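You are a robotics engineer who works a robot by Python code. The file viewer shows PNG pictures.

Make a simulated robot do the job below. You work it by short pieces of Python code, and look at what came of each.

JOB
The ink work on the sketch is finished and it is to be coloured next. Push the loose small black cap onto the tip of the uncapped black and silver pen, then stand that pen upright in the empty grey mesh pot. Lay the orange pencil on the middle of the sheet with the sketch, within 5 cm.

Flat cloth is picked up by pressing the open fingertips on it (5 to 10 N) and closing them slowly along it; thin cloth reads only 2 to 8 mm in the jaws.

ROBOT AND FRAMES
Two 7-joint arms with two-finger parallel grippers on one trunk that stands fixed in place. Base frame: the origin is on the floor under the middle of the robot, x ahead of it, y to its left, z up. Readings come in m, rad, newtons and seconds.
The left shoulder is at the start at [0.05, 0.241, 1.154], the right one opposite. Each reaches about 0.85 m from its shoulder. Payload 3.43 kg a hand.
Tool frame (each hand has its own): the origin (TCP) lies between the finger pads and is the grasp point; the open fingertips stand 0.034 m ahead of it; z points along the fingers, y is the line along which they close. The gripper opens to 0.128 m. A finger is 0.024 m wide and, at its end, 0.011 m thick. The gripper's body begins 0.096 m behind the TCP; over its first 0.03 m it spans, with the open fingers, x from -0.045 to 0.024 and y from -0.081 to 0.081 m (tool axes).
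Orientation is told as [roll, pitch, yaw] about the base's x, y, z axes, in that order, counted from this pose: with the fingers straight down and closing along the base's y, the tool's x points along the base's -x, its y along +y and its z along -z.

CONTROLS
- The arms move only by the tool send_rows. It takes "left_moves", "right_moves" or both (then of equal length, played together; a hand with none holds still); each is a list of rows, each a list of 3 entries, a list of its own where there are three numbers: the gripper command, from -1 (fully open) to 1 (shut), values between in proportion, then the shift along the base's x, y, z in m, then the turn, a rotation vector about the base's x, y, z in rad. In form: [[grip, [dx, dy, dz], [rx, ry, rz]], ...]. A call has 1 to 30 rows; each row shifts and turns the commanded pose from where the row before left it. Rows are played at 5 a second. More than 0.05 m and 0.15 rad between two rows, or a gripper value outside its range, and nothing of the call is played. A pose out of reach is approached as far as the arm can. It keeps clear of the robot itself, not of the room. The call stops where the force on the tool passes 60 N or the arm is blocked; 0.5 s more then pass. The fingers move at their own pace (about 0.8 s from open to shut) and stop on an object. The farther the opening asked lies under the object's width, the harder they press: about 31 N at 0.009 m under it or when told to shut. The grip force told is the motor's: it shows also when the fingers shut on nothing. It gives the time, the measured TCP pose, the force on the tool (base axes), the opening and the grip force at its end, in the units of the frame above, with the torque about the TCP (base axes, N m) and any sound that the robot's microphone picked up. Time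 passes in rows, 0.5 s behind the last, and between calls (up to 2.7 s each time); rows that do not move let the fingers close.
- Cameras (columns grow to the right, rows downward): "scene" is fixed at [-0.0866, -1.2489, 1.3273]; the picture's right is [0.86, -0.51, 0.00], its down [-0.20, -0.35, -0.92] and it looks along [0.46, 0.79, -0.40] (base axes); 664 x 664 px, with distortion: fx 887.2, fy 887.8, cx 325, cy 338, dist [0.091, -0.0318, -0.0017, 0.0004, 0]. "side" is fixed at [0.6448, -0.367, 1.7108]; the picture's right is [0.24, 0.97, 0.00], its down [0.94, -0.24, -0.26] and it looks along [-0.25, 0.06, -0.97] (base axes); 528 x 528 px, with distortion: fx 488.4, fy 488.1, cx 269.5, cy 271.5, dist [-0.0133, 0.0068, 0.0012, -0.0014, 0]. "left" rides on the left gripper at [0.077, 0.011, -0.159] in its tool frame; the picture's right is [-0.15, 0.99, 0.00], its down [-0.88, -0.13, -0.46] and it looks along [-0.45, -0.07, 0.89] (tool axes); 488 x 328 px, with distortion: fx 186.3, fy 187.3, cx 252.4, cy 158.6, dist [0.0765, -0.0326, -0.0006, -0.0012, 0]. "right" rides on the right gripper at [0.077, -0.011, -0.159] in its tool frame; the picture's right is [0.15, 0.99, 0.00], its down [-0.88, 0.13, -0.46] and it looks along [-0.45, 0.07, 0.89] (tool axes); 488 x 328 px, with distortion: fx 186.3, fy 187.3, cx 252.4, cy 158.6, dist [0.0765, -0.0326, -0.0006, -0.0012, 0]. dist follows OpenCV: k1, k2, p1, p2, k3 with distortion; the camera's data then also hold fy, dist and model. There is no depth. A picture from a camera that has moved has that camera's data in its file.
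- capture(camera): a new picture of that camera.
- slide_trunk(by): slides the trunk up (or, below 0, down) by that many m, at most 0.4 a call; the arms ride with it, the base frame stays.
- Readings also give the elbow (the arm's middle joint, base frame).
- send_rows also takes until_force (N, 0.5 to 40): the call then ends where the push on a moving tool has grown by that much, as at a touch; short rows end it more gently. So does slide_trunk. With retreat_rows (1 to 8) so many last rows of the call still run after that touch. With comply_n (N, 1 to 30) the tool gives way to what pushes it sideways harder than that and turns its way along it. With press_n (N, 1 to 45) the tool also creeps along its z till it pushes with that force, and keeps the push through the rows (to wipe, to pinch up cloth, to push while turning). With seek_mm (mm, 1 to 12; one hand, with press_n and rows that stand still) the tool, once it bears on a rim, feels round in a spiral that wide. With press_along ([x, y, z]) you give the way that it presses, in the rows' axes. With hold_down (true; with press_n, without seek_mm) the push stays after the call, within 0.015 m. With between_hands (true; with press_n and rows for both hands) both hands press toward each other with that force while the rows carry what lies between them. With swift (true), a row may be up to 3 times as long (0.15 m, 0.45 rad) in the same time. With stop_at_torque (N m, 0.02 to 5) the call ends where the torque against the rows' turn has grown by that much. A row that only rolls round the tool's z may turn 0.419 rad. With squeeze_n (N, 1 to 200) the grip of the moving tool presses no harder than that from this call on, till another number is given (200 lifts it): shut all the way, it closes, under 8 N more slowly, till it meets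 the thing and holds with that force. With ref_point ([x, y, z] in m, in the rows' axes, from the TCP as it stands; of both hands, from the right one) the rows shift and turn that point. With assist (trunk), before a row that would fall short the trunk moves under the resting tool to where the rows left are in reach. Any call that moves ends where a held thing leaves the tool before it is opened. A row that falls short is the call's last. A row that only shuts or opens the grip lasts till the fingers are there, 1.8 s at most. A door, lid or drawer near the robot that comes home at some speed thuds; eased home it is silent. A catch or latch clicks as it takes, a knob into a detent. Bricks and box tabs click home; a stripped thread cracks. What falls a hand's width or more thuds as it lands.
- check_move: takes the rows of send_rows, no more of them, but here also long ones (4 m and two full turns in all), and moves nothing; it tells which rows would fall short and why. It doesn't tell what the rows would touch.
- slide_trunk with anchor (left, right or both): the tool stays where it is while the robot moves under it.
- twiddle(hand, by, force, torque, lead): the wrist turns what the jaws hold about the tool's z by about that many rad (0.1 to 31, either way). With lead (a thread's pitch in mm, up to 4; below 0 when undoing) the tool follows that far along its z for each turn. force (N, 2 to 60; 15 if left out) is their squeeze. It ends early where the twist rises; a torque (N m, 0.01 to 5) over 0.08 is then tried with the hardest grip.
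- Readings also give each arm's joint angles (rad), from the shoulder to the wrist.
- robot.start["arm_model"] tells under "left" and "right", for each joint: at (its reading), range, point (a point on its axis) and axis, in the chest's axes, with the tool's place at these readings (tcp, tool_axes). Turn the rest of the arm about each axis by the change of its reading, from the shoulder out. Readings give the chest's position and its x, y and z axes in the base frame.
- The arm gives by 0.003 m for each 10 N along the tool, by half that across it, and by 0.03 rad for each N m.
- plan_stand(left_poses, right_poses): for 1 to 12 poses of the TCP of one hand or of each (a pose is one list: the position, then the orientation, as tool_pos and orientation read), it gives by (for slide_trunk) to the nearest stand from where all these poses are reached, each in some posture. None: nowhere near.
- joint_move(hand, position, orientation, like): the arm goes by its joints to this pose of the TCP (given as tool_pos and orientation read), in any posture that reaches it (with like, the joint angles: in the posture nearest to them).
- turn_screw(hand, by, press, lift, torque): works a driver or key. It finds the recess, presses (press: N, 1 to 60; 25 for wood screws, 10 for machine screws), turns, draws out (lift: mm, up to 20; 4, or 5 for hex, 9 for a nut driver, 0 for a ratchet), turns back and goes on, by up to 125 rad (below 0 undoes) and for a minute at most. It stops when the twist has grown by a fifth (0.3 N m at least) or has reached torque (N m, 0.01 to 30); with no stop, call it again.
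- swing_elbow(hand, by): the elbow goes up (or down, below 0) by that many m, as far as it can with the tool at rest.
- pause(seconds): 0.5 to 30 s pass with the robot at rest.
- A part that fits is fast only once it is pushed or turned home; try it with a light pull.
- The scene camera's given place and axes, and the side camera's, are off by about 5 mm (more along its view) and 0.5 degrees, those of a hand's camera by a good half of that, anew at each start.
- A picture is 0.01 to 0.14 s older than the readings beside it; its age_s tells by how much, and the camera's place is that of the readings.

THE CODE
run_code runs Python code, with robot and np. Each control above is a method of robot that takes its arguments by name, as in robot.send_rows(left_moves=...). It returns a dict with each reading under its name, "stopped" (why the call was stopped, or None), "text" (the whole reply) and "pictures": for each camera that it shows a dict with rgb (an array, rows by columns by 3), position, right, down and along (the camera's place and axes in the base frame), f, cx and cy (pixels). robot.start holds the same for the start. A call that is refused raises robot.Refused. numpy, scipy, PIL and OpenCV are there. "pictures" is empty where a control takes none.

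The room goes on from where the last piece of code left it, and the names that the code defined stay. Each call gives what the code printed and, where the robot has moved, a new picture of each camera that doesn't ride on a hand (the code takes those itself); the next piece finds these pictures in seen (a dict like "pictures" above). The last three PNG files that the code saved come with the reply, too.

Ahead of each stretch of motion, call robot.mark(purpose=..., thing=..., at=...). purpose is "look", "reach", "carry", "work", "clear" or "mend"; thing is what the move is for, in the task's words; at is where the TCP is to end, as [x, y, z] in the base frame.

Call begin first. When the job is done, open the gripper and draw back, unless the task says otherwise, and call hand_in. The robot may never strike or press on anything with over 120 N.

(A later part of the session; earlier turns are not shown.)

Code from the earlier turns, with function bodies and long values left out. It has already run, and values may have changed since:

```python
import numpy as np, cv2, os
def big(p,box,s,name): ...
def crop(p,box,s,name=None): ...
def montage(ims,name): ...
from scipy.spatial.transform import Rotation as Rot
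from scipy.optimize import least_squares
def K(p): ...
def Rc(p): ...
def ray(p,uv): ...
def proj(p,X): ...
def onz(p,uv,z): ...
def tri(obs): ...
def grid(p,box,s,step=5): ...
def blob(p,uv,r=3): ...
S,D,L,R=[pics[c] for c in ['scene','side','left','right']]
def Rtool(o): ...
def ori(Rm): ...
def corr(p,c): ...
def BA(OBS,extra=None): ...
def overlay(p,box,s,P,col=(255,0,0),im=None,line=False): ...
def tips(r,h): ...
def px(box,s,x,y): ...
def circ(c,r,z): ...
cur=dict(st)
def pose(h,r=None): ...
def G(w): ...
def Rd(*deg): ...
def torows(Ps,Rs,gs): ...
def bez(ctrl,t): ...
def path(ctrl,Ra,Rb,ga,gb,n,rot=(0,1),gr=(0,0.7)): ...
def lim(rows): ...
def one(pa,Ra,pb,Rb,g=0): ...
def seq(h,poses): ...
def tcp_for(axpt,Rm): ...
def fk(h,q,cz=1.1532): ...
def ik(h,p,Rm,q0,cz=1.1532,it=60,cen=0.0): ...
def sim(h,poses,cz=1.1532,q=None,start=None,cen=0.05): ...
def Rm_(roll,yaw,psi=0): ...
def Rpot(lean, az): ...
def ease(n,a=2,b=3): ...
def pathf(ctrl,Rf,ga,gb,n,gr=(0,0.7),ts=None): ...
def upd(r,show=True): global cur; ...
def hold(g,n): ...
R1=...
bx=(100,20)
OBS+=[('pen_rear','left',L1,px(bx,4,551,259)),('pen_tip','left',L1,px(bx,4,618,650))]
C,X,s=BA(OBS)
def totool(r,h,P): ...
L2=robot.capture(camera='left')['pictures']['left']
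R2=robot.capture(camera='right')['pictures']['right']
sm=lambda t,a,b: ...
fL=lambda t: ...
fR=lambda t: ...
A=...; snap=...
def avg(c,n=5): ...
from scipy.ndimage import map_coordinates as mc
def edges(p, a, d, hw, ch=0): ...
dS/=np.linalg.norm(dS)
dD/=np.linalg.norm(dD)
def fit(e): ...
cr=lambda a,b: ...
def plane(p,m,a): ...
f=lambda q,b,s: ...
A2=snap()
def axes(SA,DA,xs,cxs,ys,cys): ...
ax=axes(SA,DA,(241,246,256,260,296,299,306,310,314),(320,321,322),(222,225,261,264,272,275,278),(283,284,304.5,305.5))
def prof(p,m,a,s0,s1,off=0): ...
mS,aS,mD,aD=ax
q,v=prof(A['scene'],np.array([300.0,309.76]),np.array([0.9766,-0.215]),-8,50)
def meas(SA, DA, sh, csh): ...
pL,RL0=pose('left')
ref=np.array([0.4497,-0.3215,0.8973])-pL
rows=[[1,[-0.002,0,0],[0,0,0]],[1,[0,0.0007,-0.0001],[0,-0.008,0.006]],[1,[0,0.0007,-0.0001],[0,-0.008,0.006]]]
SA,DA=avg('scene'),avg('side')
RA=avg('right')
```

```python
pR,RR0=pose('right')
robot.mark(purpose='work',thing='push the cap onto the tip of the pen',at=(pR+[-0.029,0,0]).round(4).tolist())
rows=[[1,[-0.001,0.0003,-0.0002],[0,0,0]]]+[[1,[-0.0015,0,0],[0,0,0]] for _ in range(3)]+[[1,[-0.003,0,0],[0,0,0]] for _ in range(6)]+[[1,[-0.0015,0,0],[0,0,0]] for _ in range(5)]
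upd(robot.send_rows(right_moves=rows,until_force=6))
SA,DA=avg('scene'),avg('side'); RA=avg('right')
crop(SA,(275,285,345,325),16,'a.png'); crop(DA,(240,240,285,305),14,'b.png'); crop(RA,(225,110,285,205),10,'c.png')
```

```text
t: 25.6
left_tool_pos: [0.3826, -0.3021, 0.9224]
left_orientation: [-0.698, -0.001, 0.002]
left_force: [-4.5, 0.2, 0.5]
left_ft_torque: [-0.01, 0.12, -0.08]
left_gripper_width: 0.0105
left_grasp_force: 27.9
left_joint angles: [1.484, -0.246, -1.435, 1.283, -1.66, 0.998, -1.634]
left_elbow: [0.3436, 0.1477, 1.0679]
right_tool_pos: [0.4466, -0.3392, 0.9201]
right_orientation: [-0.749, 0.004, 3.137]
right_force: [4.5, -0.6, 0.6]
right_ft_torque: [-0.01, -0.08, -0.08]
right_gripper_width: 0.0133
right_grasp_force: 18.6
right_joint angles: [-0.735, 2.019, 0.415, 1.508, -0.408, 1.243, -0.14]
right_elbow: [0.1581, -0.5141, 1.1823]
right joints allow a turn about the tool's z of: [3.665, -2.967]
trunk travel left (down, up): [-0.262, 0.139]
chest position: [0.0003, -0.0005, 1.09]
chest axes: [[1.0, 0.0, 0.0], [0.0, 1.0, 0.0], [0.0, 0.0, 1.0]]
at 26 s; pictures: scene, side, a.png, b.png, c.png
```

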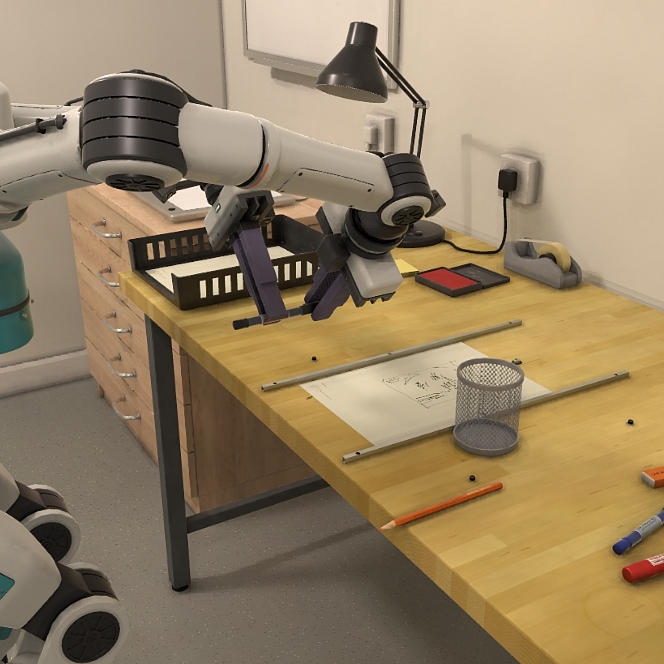

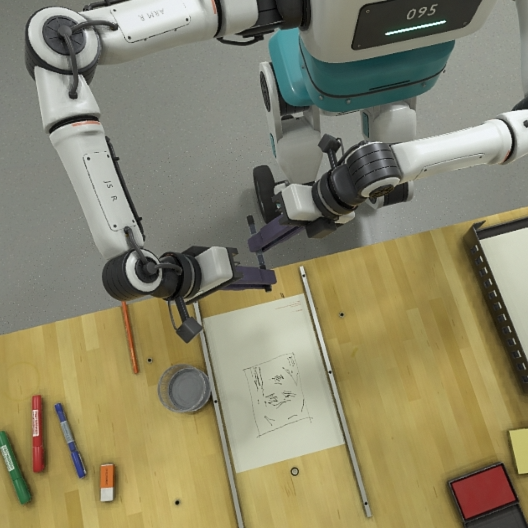

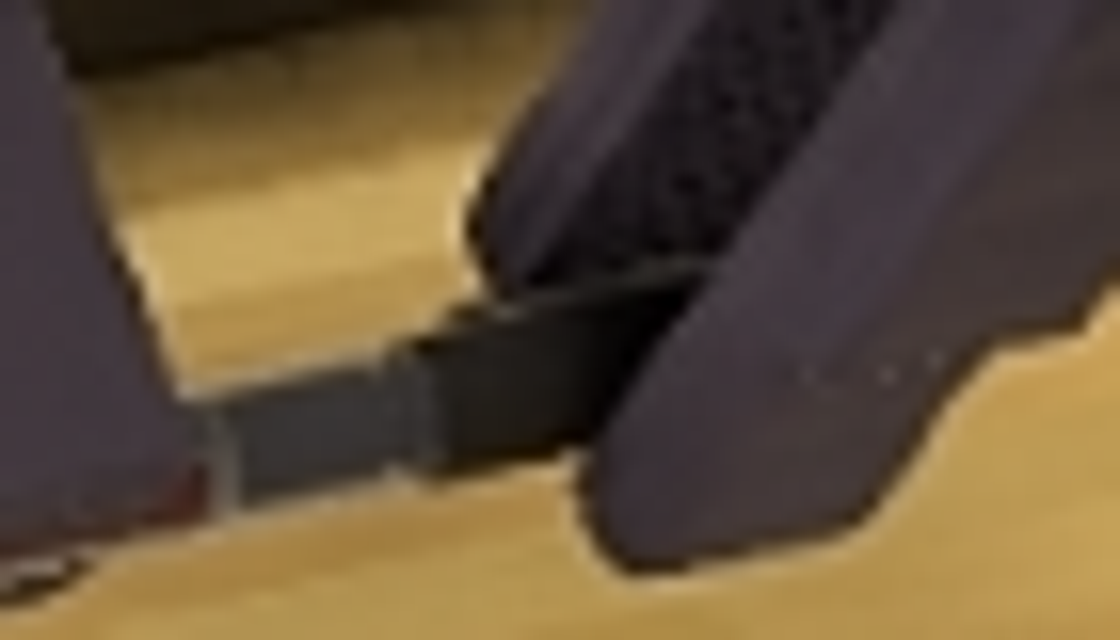

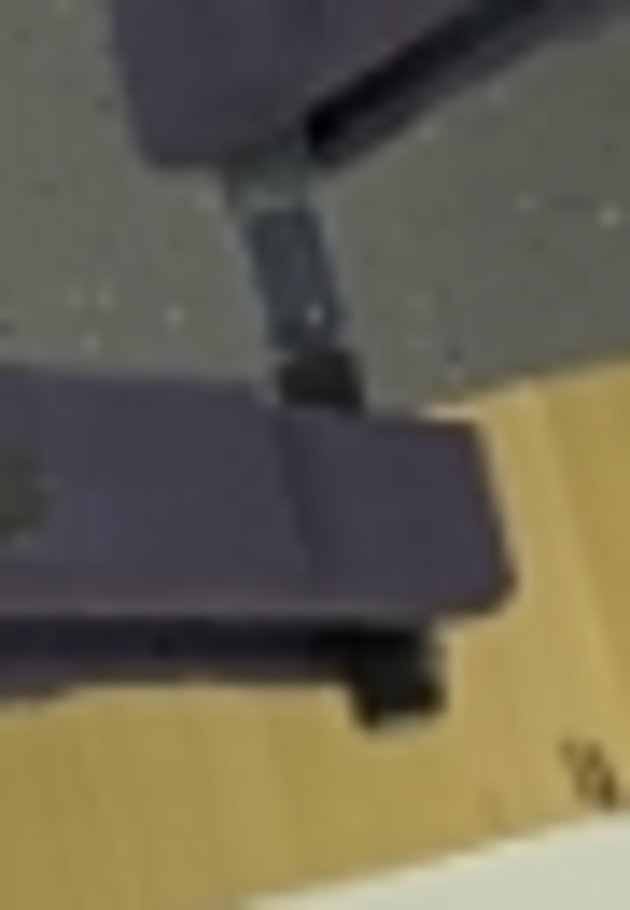

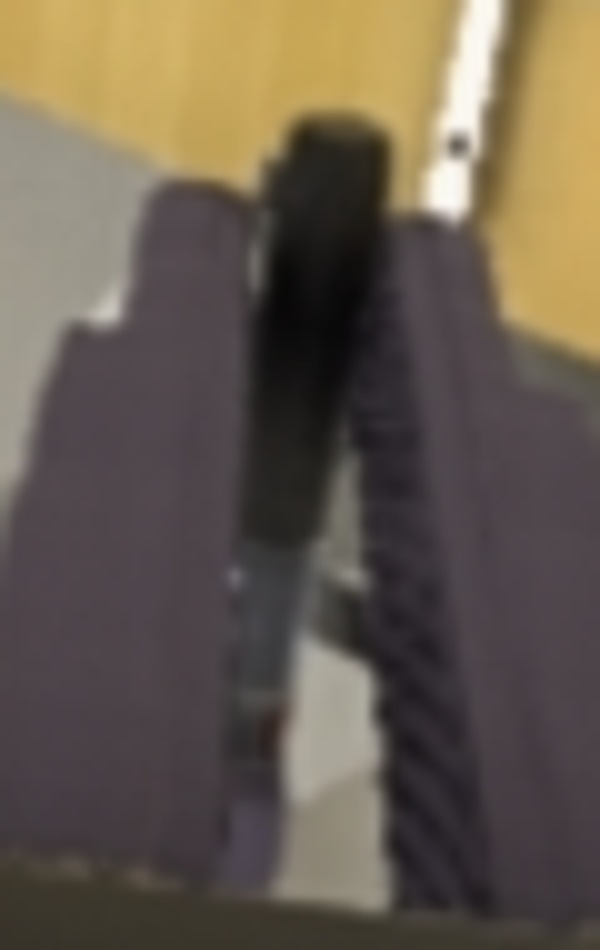

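```python
rows=[[1,[-0.0012,0,0],[0,0,0]] for _ in range(8)]
upd(robot.send_rows(right_moves=rows,until_force=14))
SA,DA=avg('scene'),avg('side'); RA=avg('right')
crop(SA,(275,285,345,325),16,'a.png'); crop(DA,(240,240,285,305),14,'b.png'); montage([crop(RA,(225,110,285,205),8),crop(robot.capture(camera='left')['pictures']['left'],(205,65,295,210),5)],'c.png')
```

```text
t: 27.5
left_tool_pos: [0.3763, -0.3028, 0.9242]
left_orientation: [-0.701, 0.003, -0.009]
left_force: [-14.1, 2.2, 1.5]
left_ft_torque: [0.03, 0.09, -0.19]
left_gripper_width: 0.0105
left_grasp_force: 28.7
left_joint angles: [1.482, -0.248, -1.435, 1.292, -1.653, 1.0, -1.635]
left_elbow: [0.3451, 0.1459, 1.0634]
right_tool_pos: [0.4402, -0.3406, 0.922]
right_orientation: [-0.745, 0.014, 3.127]
right_force: [14.2, -2.3, -1.7]
right_ft_torque: [-0.06, -0.18, -0.2]
right_gripper_width: 0.0133
right_grasp_force: 18.7
right_joint angles: [-0.686, 1.986, 0.391, 1.546, -0.44, 1.229, -0.119]
right_elbow: [0.1527, -0.5204, 1.1799]
right joints allow a turn about the tool's z of: [3.665, -2.967]
trunk travel left (down, up): [-0.262, 0.139]
chest position: [0.0003, -0.0005, 1.09]
chest axes: [[1.0, 0.0, 0.0], [0.0, 1.0, 0.0], [0.0, 0.0, 1.0]]
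heard: snap
at 27 s; pictures: scene, side, a.png, b.png, c.png
```

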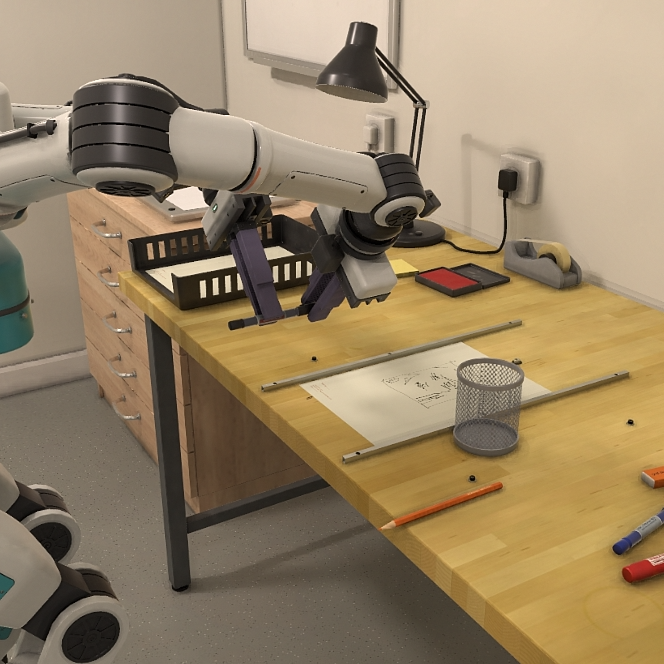

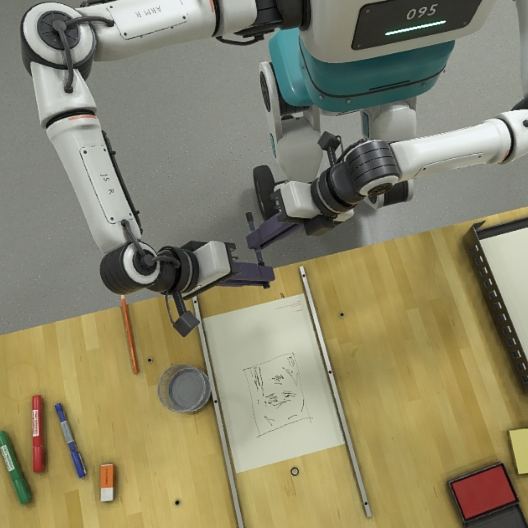

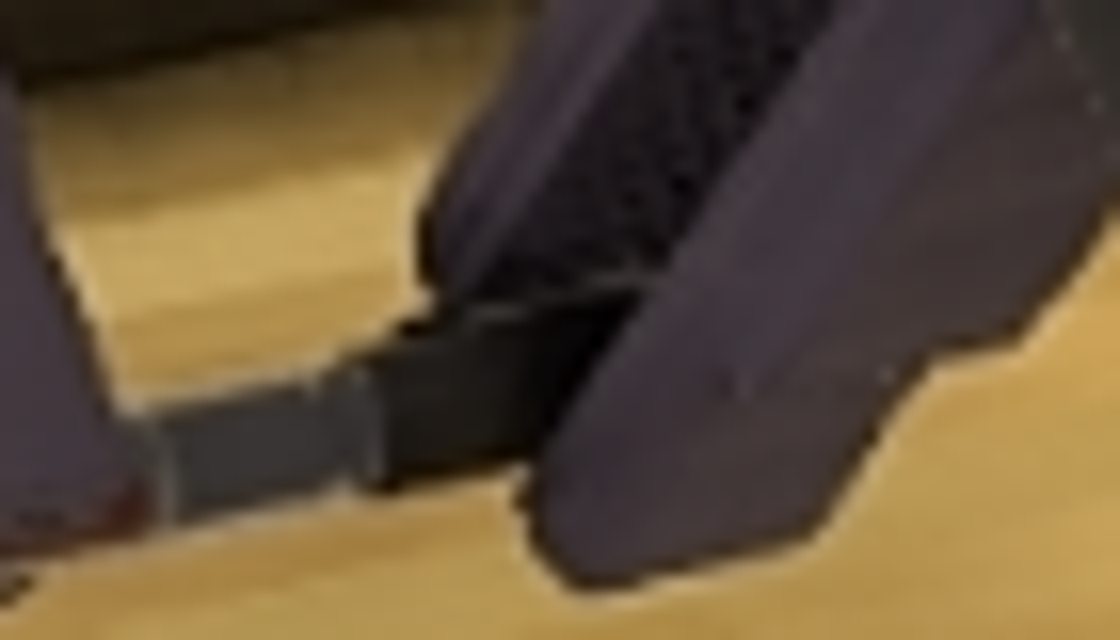

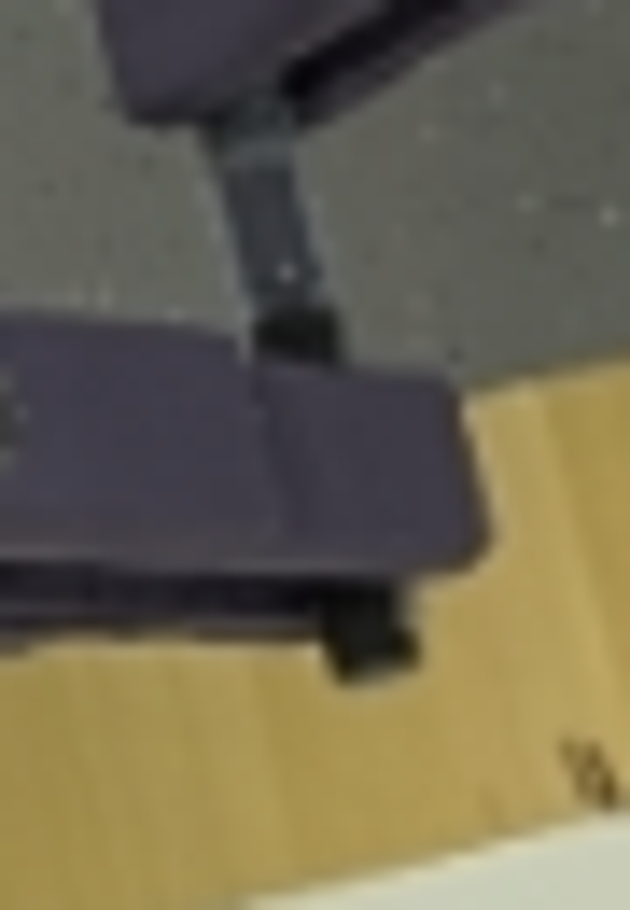

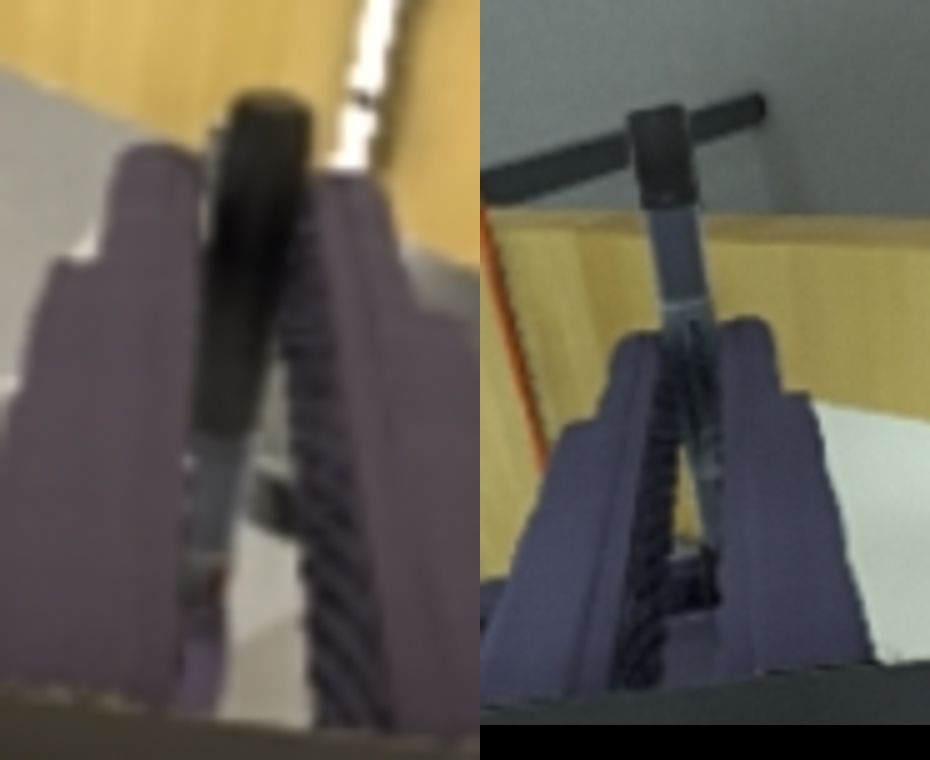

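```python
pR,RR0=pose('right')
robot.mark(purpose='work',thing='try the cap with a light pull',at=(pR+[0.007,0,0]).round(4).tolist())
rows=[[1,[d,0,0],[0,0,0]] for d in (0.003,0.004,0.004,0.003,0.0018)]+hold(1,2)
upd(robot.send_rows(right_moves=rows))
SA,DA=avg('scene'),avg('side'); RA=avg('right')
crop(SA,(225,285,345,335),10,'a.png'); crop(DA,(235,205,290,305),9,'b.png')
```

```text
t: 28.9
left_tool_pos: [0.3845, -0.3017, 0.922]
left_orientation: [-0.7, -0.002, 0.006]
left_force: [-0.1, -2.2, -0.3]
left_mean force: [-0.26, -1.14, -0.3]
left_ft_torque: [0.01, 0.12, -0.1]
left_gripper_width: 0.0105
left_grasp_force: 28.4
left_joint angles: [1.482, -0.244, -1.435, 1.278, -1.66, 0.997, -1.639]
left_elbow: [0.3457, 0.1473, 1.0662]
right_tool_pos: [0.4504, -0.3389, 0.9203]
right_orientation: [-0.747, -0.001, -3.138]
right_force: [-0.7, 1.3, 0.3]
right_mean force: [0.04, 1.18, -0.07]
right_ft_torque: [0.03, -0.09, -0.03]
right_gripper_width: 0.0132
right_grasp_force: 30.8
right_joint angles: [-0.757, 2.04, 0.424, 1.487, -0.391, 1.25, -0.15]
right_elbow: [0.165, -0.5176, 1.1868]
right joints allow a turn about the tool's z of: [3.665, -2.967]
trunk travel left (down, up): [-0.262, 0.139]
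chest position: [0.0003, -0.0005, 1.09]
chest axes: [[1.0, 0.0, 0.0], [0.0, 1.0, 0.0], [0.0, 0.0, 1.0]]
at 29 s; pictures: scene, side, a.png, b.png
```

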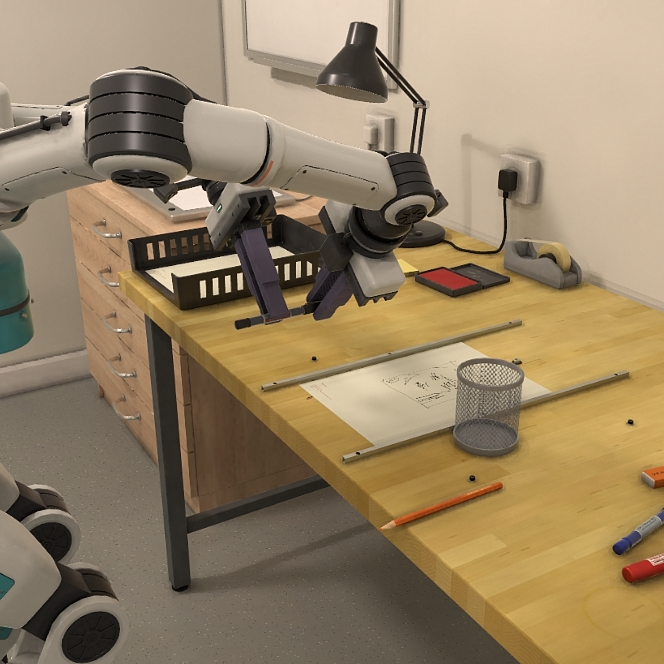

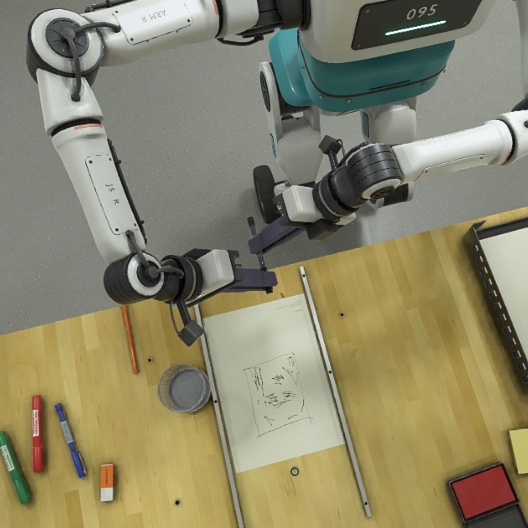

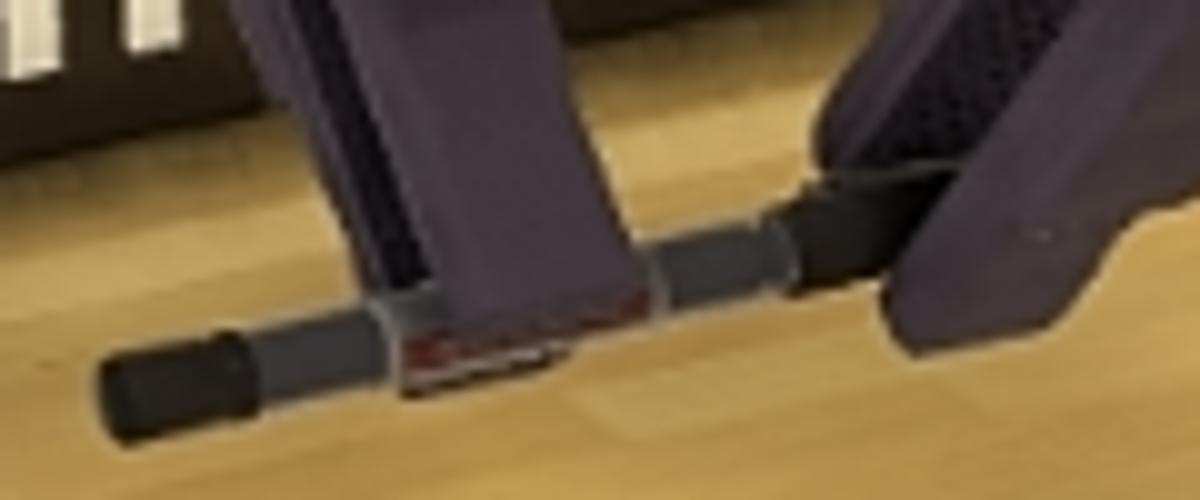

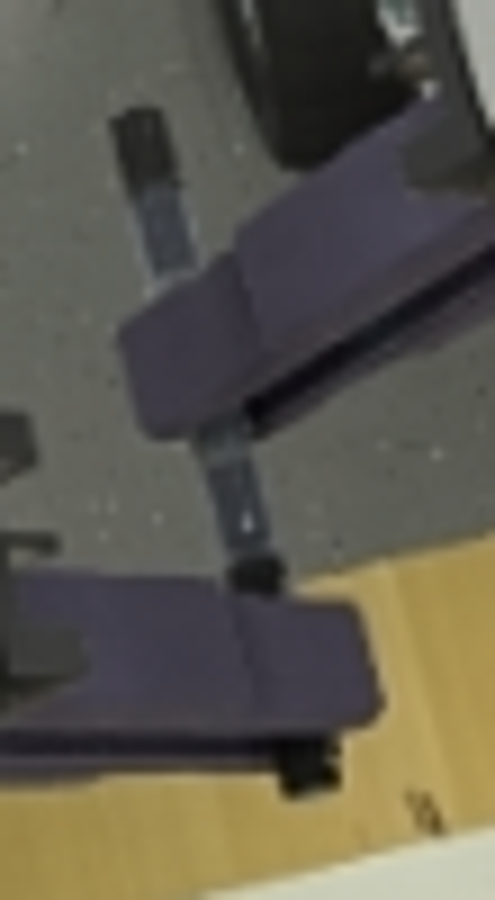

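```python
SAp=SA
rows=[[1,[d,0,0],[0,0,0]] for d in (0.0013,0.0012)]+hold(1,3)
upd(robot.send_rows(right_moves=rows))
SA,DA=avg('scene'),avg('side'); RA=avg('right')
montage([crop(SAp,(280,290,320,325),14),crop(SA,(280,290,320,325),14)],'a.png')
```

```text
t: 30.0
left_tool_pos: [0.3855, -0.3019, 0.9203]
left_orientation: [-0.701, -0.005, 0.008]
left_force: [3.0, -2.6, -0.7]
left_mean force: [3.21, -2.44, -0.76]
left_ft_torque: [0.01, 0.11, -0.05]
left_gripper_width: 0.0105
left_grasp_force: 28.6
left_joint angles: [1.48, -0.244, -1.435, 1.274, -1.662, 0.997, -1.639]
left_elbow: [0.3457, 0.1473, 1.0662]
right_tool_pos: [0.4519, -0.338, 0.9201]
right_orientation: [-0.748, -0.005, -3.138]
right_force: [-3.7, 2.6, 1.0]
right_mean force: [-3.34, 2.51, 0.96]
right_ft_torque: [0.03, -0.08, 0.01]
right_gripper_width: 0.0132
right_grasp_force: 30.7
right_joint angles: [-0.771, 2.049, 0.431, 1.475, -0.382, 1.253, -0.157]
right_elbow: [0.167, -0.5095, 1.1874]
right joints allow a turn about the tool's z of: [3.665, -2.967]
trunk travel left (down, up): [-0.262, 0.139]
chest position: [0.0003, -0.0005, 1.09]
chest axes: [[1.0, 0.0, 0.0], [0.0, 1.0, 0.0], [0.0, 0.0, 1.0]]
at 30 s; pictures: scene, side, a.png
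```

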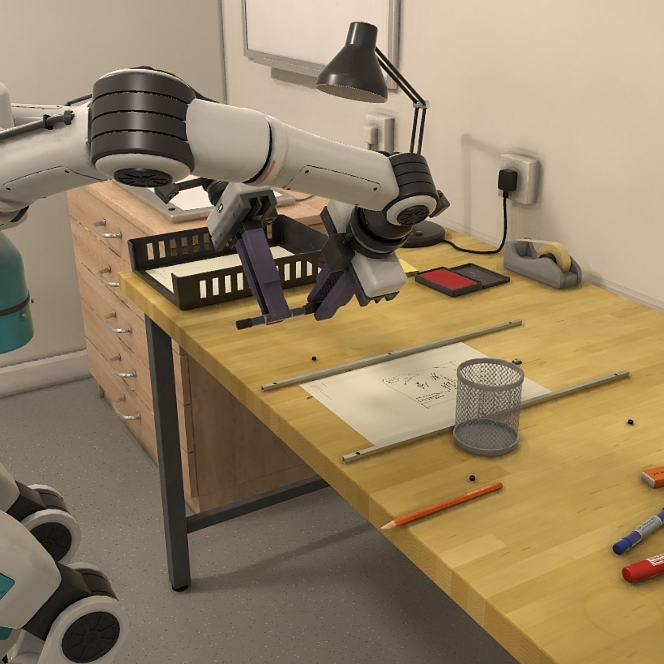

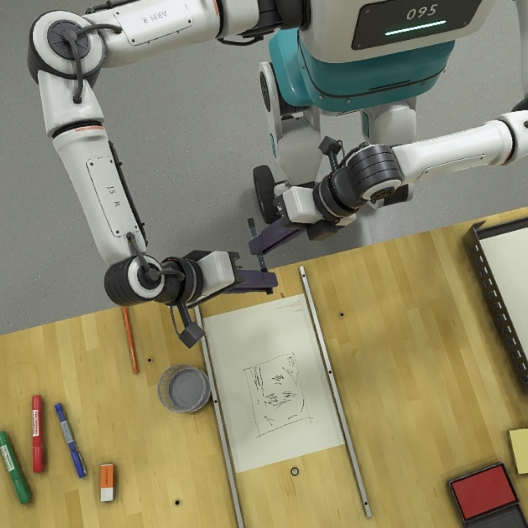

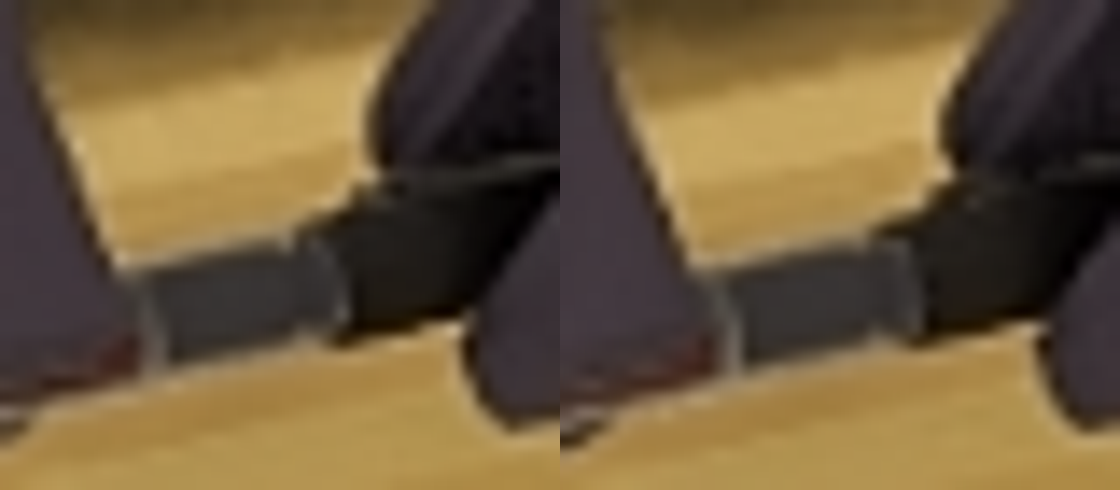

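```python
OBS2=OBS+[('b1','left',L2,blob(L2,proj(corr(L2,C['left']),X['b1'])[0],4)),('b2','right',R2,blob(R2,proj(corr(R2,C['right']),X['b2'])[0],4)),('h2','right',R2,blob(R2,(207.7,154.8),3)),
 ('mark','right',R1,blob(R1,(73,114),3)),('h1','right',R1,blob(R1,(35,136.5),2))]
def extra(C_,X_): return [(X_['mark'][2]-0.750)/0.0005,(X_['pen_rear'][2]-0.7558)/0.0007,(X_['pen_tip'][2]-0.7555)/0.001,(X_['pcl_tip'][2]-0.7537)/0.001]
C,X,s=BA(OBS2,extra)
for c in C: print(c,C[c].round(4))
for n in X: print(n,X[n].round(4))
print(np.round(s.fun[:2*len(OBS2)]*0.4,1))
Sc,Dc,Lc,R1c=corr(S,C['scene']),corr(D,C['side']),corr(L,C['left']),corr(R1,C['right'])
# pot: outer edge of the top rim
rimS=[px((440,345),5,*u) for u in [(85,128),(225,65),(420,150),(130,85),(350,88)]]
rimD=[px((145,350),6,x-475,y) for x,y in [(553,228),(700,80),(700,378),(600,122),(600,335)]]
botS=[px((440,345),5,*u) for u in [(250,562),(120,530),(350,535)]]
def potres(x):
    r=[]
    for p,us,z,rad in ((Sc,rimS,x[2],x[3]),(Dc,rimD,x[2],x[3]),(Sc,botS,0.750,x[3])):
        for u in us: r.append(np.linalg.norm(onz(p,u,z)[:2]-x[:2])-rad)
    return r
sp=least_squares(potres,[0.58,-0.505,0.848,0.04]); print(sp.x.round(4),np.round(sp.fun,4)); pot=sp.x
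P=np.r_[circ(pot,pot[3],pot[2]),circ(pot,pot[3],0.750)]
montage([overlay(Sc,(440,345,535,465),5,P),overlay(Dc,(145,350,225,425),6,P),overlay(Lc,(5,150,100,225),6,P)],'a.png')
sheet=np.array([onz(Dc,px((100,240),3,*uv),0.750) for uv in [(311,236),(611,161),(734,610),(410,699)]]); print(sheet.round(4),sheet.mean(0))
rear,e=tri([(corr(SA,C['scene']),(237.3,325.2)),(corr(DA,C['side']),(250.3,218.2))]); print(rear,e,totool(cur,'right',rear))
print('pencil',[onz(R1c,px(bx,4,*u),.7537).round(4) for u in [(965,88),(915,350),(867,595),(855,645)]])
```

```text
scene [-0.0013  0.0002 -0.0148 -0.0012 -0.0015  0.006 ]
side [ 0.0013 -0.0001 -0.0073  0.0028  0.0029  0.0032]
left [ 0.0041  0.0023 -0.0007 -0.0026  0.0026  0.    ]
right [-0.0019  0.0034 -0.0017 -0.0006 -0.0026 -0.003 ]
b1 [ 0.5177 -0.1827  0.7523]
b2 [ 0.5111 -0.5716  0.7522]
b3 [ 0.7755 -0.5706  0.7524]
h1 [ 0.4221 -0.2351  0.7573]
h2 [ 0.4208 -0.4598  0.7574]
h3 [ 0.6205 -0.2377  0.7576]
h4 [ 0.8615 -0.2395  0.7573]
h5 [ 0.6195 -0.4635  0.7574]
mark [ 0.4495 -0.2874  0.75  ]
pcl_tip [ 0.3575 -0.6002  0.7542]
pen_rear [ 0.53   -0.1492  0.7557]
pen_tip [ 0.5381 -0.013   0.7546]
[ 0.1 -0.  -0.1 -0.  -0.1 -0.1  0.3 -0.   0.1 -0.   0.2  0.1 -0.1 -0.1
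  0.   0.1  0.1 -0.  -0.3 -0.  -0.2  0.1 -0.1 -0.1 -0.2 -0.2 -0.3  0.
  0.1  0.3  0.1  0.  -1.2  0.5  0.   0.2 -0.1 -0.1  0.2  0.2 -0.  -0.1
 -0.   0.   0.  -0.  -0.   0.   0.   0.1  0.4  0.1  0.2 -0.   0.2 -0.1
  0.  -0.  -0.3 -0.6 -0.  -0.5 -0.1 -0.4 -0.  -0.5  0.  -0.1  0.4 -0.
  0.2 -0.   0.1  0.1 -1.3  0.3  0.  -0.3  0.3  0.3 -0.   0.4  0.1  0.5
  0.   0.2  0.1  0.2 -0.2 -0.2]
[ 0.5847 -0.5064  0.8471  0.0409] [-0.0005  0.001   0.0002 -0.0015 -0.0001  0.0003  0.001   0.0013  0.0009
 -0.001   0.0008 -0.0006 -0.0017]
[[ 0.4566 -0.4524  0.75  ]
 [ 0.4568 -0.2451  0.75  ]
 [ 0.7534 -0.2465  0.75  ]
 [ 0.7535 -0.4549  0.75  ]] [ 0.60508356 -0.34970842  0.75      ]
[ 0.33031599 -0.31898519  0.89847912] [np.float64(0.0002519081103946505), np.float64(0.0002519081103947715)] [[-0.12140529  0.0008601   0.02952479]]
pencil [array([ 0.5297, -0.6003,  0.7537]), array([ 0.4637, -0.6013,  0.7537]), array([ 0.3777, -0.6015,  0.7537]), array([ 0.3562, -0.6006,  0.7537])]
at 30 s; pictures: a.png
```

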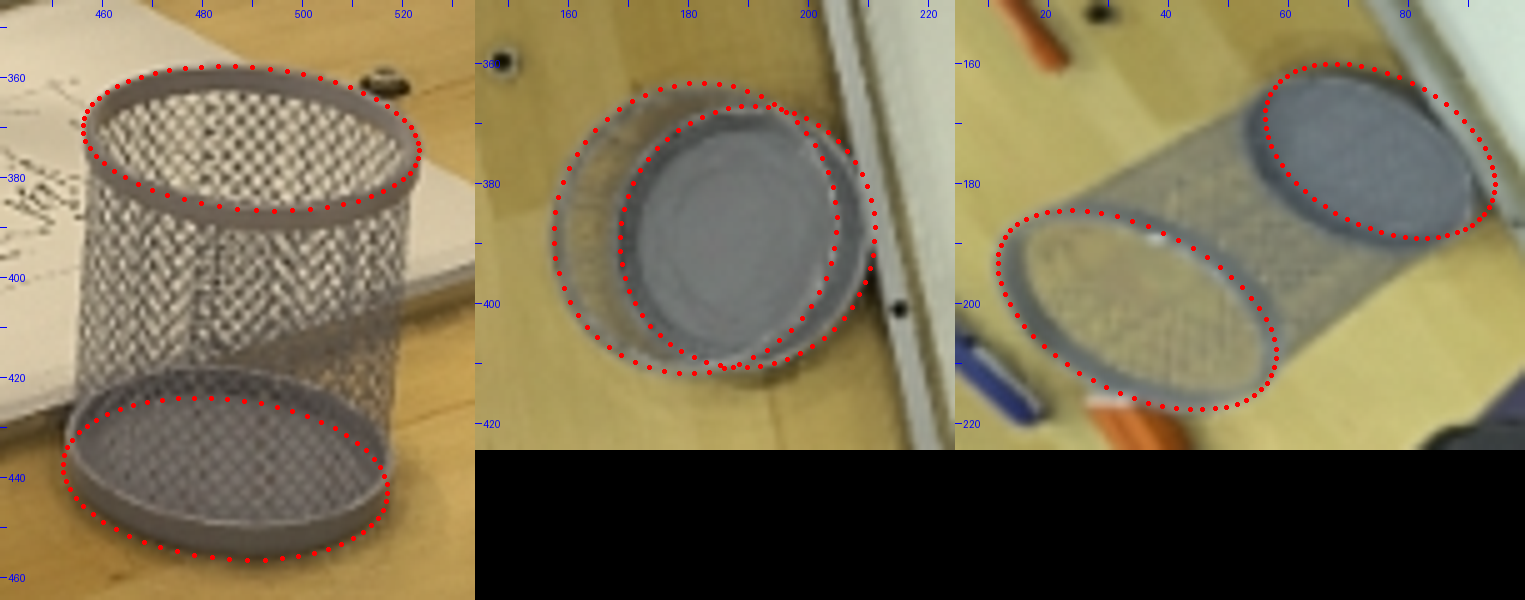

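```python
rearR=np.array([-0.1214,0.001,0.0295])
lean,az=11,-15
RP=Rpot(lean,az); e_az=np.array([np.cos(np.radians(az)),np.sin(np.radians(az)),0])
foot=np.array([pot[0],pot[1],0.753])+0.0115*e_az
endP=foot-RP@rearR; overP=endP+[0,0,0.105]
pL,RL0=pose('left'); pR,RR0=pose('right')
parkL=np.array([0.385,-0.13,1.03])
lrows=hold(G(0.03),1)+hold(G(0.045),2)+path([pL,pL-RL0[:,2]*0.09,parkL],RL0,Rd(-25,0,0),G(0.045),-1,10,rot=(0.3,1),gr=(0.3,1))
n=18; ts=ease(n,3,3); rv=Rot.from_matrix(RP@RR0.T).as_rotvec(); print(np.linalg.norm(rv))
cR=[pR,pR+[0.02,-0.03,0.09],overP+[-0.01,0.02,0.045],overP]
PR=[bez(cR,t) for t in ts]; RRs=[Rot.from_rotvec(rv*sm(t,0,0.92)).as_matrix()@RR0 for t in ts]
for i in range(0,n+1,1):
    q=PR[i]+RRs[i]@rearR; print(i,PR[i].round(3),q.round(3),round(np.linalg.norm(q[:2]-pot[:2]),3))
rrows=torows(PR,RRs,[1]*(n+1)); print(lim(lrows),lim(rrows))
print(robot.check_move(left_moves=lrows)['text'])
print(robot.check_move(left_moves=[one(pL,RL0,parkL,Rd(-25,0,0))]+hold(0,n+1),right_moves=hold(1,1)+rrows+[[1,[0,0,-0.108],[0,0,0]]])['text'])
```

```text
1.6464824648348853
0 [ 0.452 -0.338  0.92 ] [ 0.33  -0.319  0.898] 0.316
1 [ 0.453 -0.34   0.925] [ 0.332 -0.32   0.901] 0.314
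2 [ 0.456 -0.343  0.933] [ 0.335 -0.322  0.906] 0.31
3 [ 0.46  -0.349  0.945] [ 0.342 -0.326  0.912] 0.302
4 [ 0.468 -0.36   0.959] [ 0.355 -0.333  0.915] 0.288
5 [ 0.478 -0.371  0.971] [ 0.37  -0.341  0.916] 0.271
6 [ 0.489 -0.384  0.982] [ 0.389 -0.352  0.914] 0.249
7 [ 0.5   -0.398  0.99 ] [ 0.411 -0.365  0.91 ] 0.224
8 [ 0.513 -0.412  0.997] [ 0.434 -0.38   0.905] 0.197
9 [ 0.525 -0.426  1.002] [ 0.46  -0.396  0.9  ] 0.166
10 [ 0.537 -0.44   1.005] [ 0.486 -0.414  0.894] 0.135
11 [ 0.549 -0.454  1.007] [ 0.511 -0.433  0.889] 0.104
12 [ 0.56  -0.467  1.006] [ 0.535 -0.452  0.885] 0.074
13 [ 0.57  -0.479  1.004] [ 0.556 -0.47   0.88 ] 0.046
14 [ 0.578 -0.489  1.   ] [ 0.574 -0.486  0.875] 0.023
15 [ 0.585 -0.498  0.994] [ 0.588 -0.499  0.87 ] 0.008
16 [ 0.588 -0.503  0.989] [ 0.594 -0.506  0.864] 0.009
17 [ 0.59  -0.506  0.985] [ 0.595 -0.508  0.86 ] 0.011
18 [ 0.59  -0.507  0.983] [ 0.596 -0.509  0.858] 0.012
(np.float64(0.0294), np.float64(0.05)) (np.float64(0.0199), np.float64(0.149))
every row is in reach
every row is in reach
at 30 s; pictures: scene, side
```

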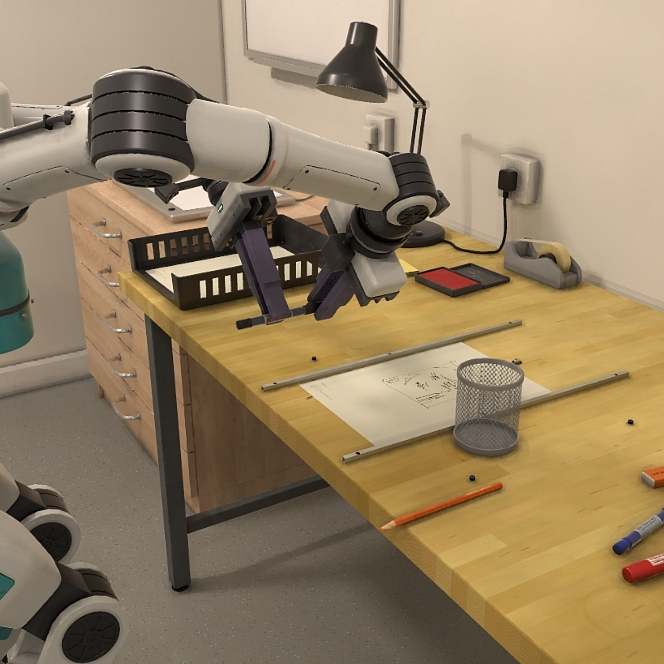

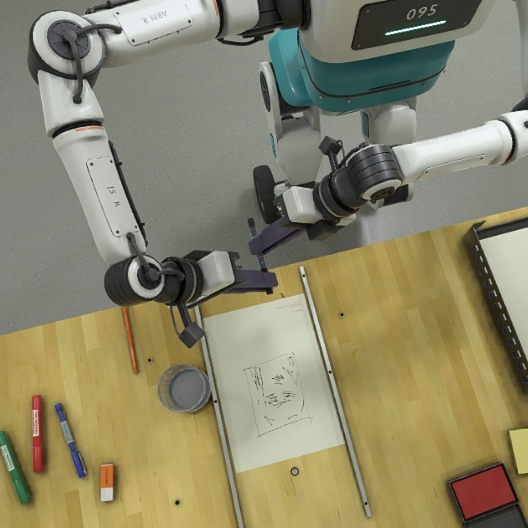

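```python
lrows=hold(1,1)+hold(G(0.04),2)+path([pL,pL-RL0[:,2]*0.09,parkL],RL0,Rd(-25,0,0),G(0.04),-1,10,rot=(0.3,1),gr=(0.3,1))
rr_=[[1,[-0.002,0,0],[0,0,0]]]+hold(1,len(lrows)-1)
robot.mark(purpose='clear',thing='let go of the capped pen with the left hand',at=parkL.tolist())
upd(robot.send_rows(left_moves=lrows,right_moves=rr_))
RB=robot.capture(camera='right')['pictures']['right']; SB=robot.capture(camera='scene')['pictures']['scene']
crop(SB,(225,285,345,335),8,'a.png')
pR,RR0=pose('right')
# the pen must still stand out level from the cap
q=proj(corr(SB,C['scene']),pR+RR0@np.array([-0.113,0.001,0.0295]))[0]
val=SB['rgb'][int(q[1])-1:int(q[1])+2,int(q[0])-1:int(q[0])+2].mean(); print(q,val)
if val<60 and cur['stopped'] is None:
    n=20; ts=ease(n,3,3); rv=Rot.from_matrix(RP@RR0.T).as_rotvec()
    cR=[pR,pR+[0.02,-0.03,0.09],overP+[-0.01,0.02,0.045],overP]
    PR=[bez(cR,t) for t in ts]; RRs=[Rot.from_rotvec(rv*sm(t,0,0.92)).as_matrix()@RR0 for t in ts]
    rrows=torows(PR,RRs,[1]*(n+1)); print(lim(rrows))
    robot.mark(purpose='carry',thing='the capped pen into the grey mesh pot',at=endP.round(4).tolist())
    upd(robot.send_rows(right_moves=rrows))
    B=snap()
    P=np.r_[[pose('right')[0]+pose('right')[1]@rearR],circ(pot,pot[3],pot[2])]
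    montage([overlay(corr(B['scene'],C['scene']),(430,215,570,465),4,P),overlay(corr(B['side'],C['side']),(125,330,235,440),6,P)],'b.png')
    overlay(corr(B['right'],C['right']),(120,60,400,240),4,P).save('c.png')
```

```text
t: 33.4
left_tool_pos: [0.3845, -0.129, 1.0316]
left_orientation: [-0.433, -0.002, -0.006]
left_force: [0.4, 0.6, 0.8]
left_ft_torque: [-0.03, -0.02, -0.02]
left_gripper_width: 0.1281
left_grasp_force: 0.0
left_joint angles: [1.74, 0.099, -1.265, 1.578, -1.374, 1.456, -1.614]
left_elbow: [0.3552, 0.2548, 1.1488]
right_tool_pos: [0.4511, -0.3386, 0.9202]
right_orientation: [-0.744, -0.005, -3.14]
right_force: [-1.2, -0.6, -0.2]
right_ft_torque: [0.02, 0.01, 0.0]
right_gripper_width: 0.0132
right_grasp_force: 31.2
right_joint angles: [-0.761, 2.046, 0.426, 1.48, -0.387, 1.253, -0.152]
right_elbow: [0.1654, -0.5137, 1.1895]
left joints allow a turn about the tool's z of: [1.396, -5.76]
right joints allow a turn about the tool's z of: [3.665, -2.967]
trunk travel left (down, up): [-0.262, 0.139]
chest position: [0.0003, -0.0005, 1.09]
chest axes: [[1.0, 0.0, 0.0], [0.0, 1.0, 0.0], [0.0, 0.0, 1.0]]
[242.81368065 324.11939505] 33.2962962962963
(np.float64(0.0176), np.float64(0.131))
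t: 37.8
left_tool_pos: [0.3842, -0.1295, 1.0314]
left_orientation: [-0.433, 0.0, -0.006]
left_force: [0.7, 0.3, -0.5]
left_ft_torque: [0.01, 0.01, 0.01]
left_gripper_width: 0.1281
left_grasp_force: 0.1
left_joint angles: [1.74, 0.098, -1.265, 1.576, -1.374, 1.456, -1.613]
left_elbow: [0.3552, 0.2548, 1.1488]
right_tool_pos: [0.5911, -0.5084, 0.9818]
right_orientation: [-0.026, 1.382, 2.859]
right_force: [0.0, 0.4, 0.0]
right_ft_torque: [-0.01, 0.0, 0.0]
right_gripper_width: 0.0132
right_grasp_force: 31.2
right_joint angles: [0.106, 1.04, 0.068, 1.915, -2.866, 0.742, 0.803]
right_elbow: [0.086, -0.5072, 0.9388]
right joints allow a turn about the tool's z of: [3.665, -3.84]
trunk travel left (down, up): [-0.262, 0.139]
chest position: [0.0004, -0.0005, 1.0901]
chest axes: [[1.0, 0.0, -0.0001], [0.0, 1.0, 0.0001], [0.0001, -0.0001, 1.0]]
at 38 s; pictures: scene, side, a.png, b.png, c.png
```

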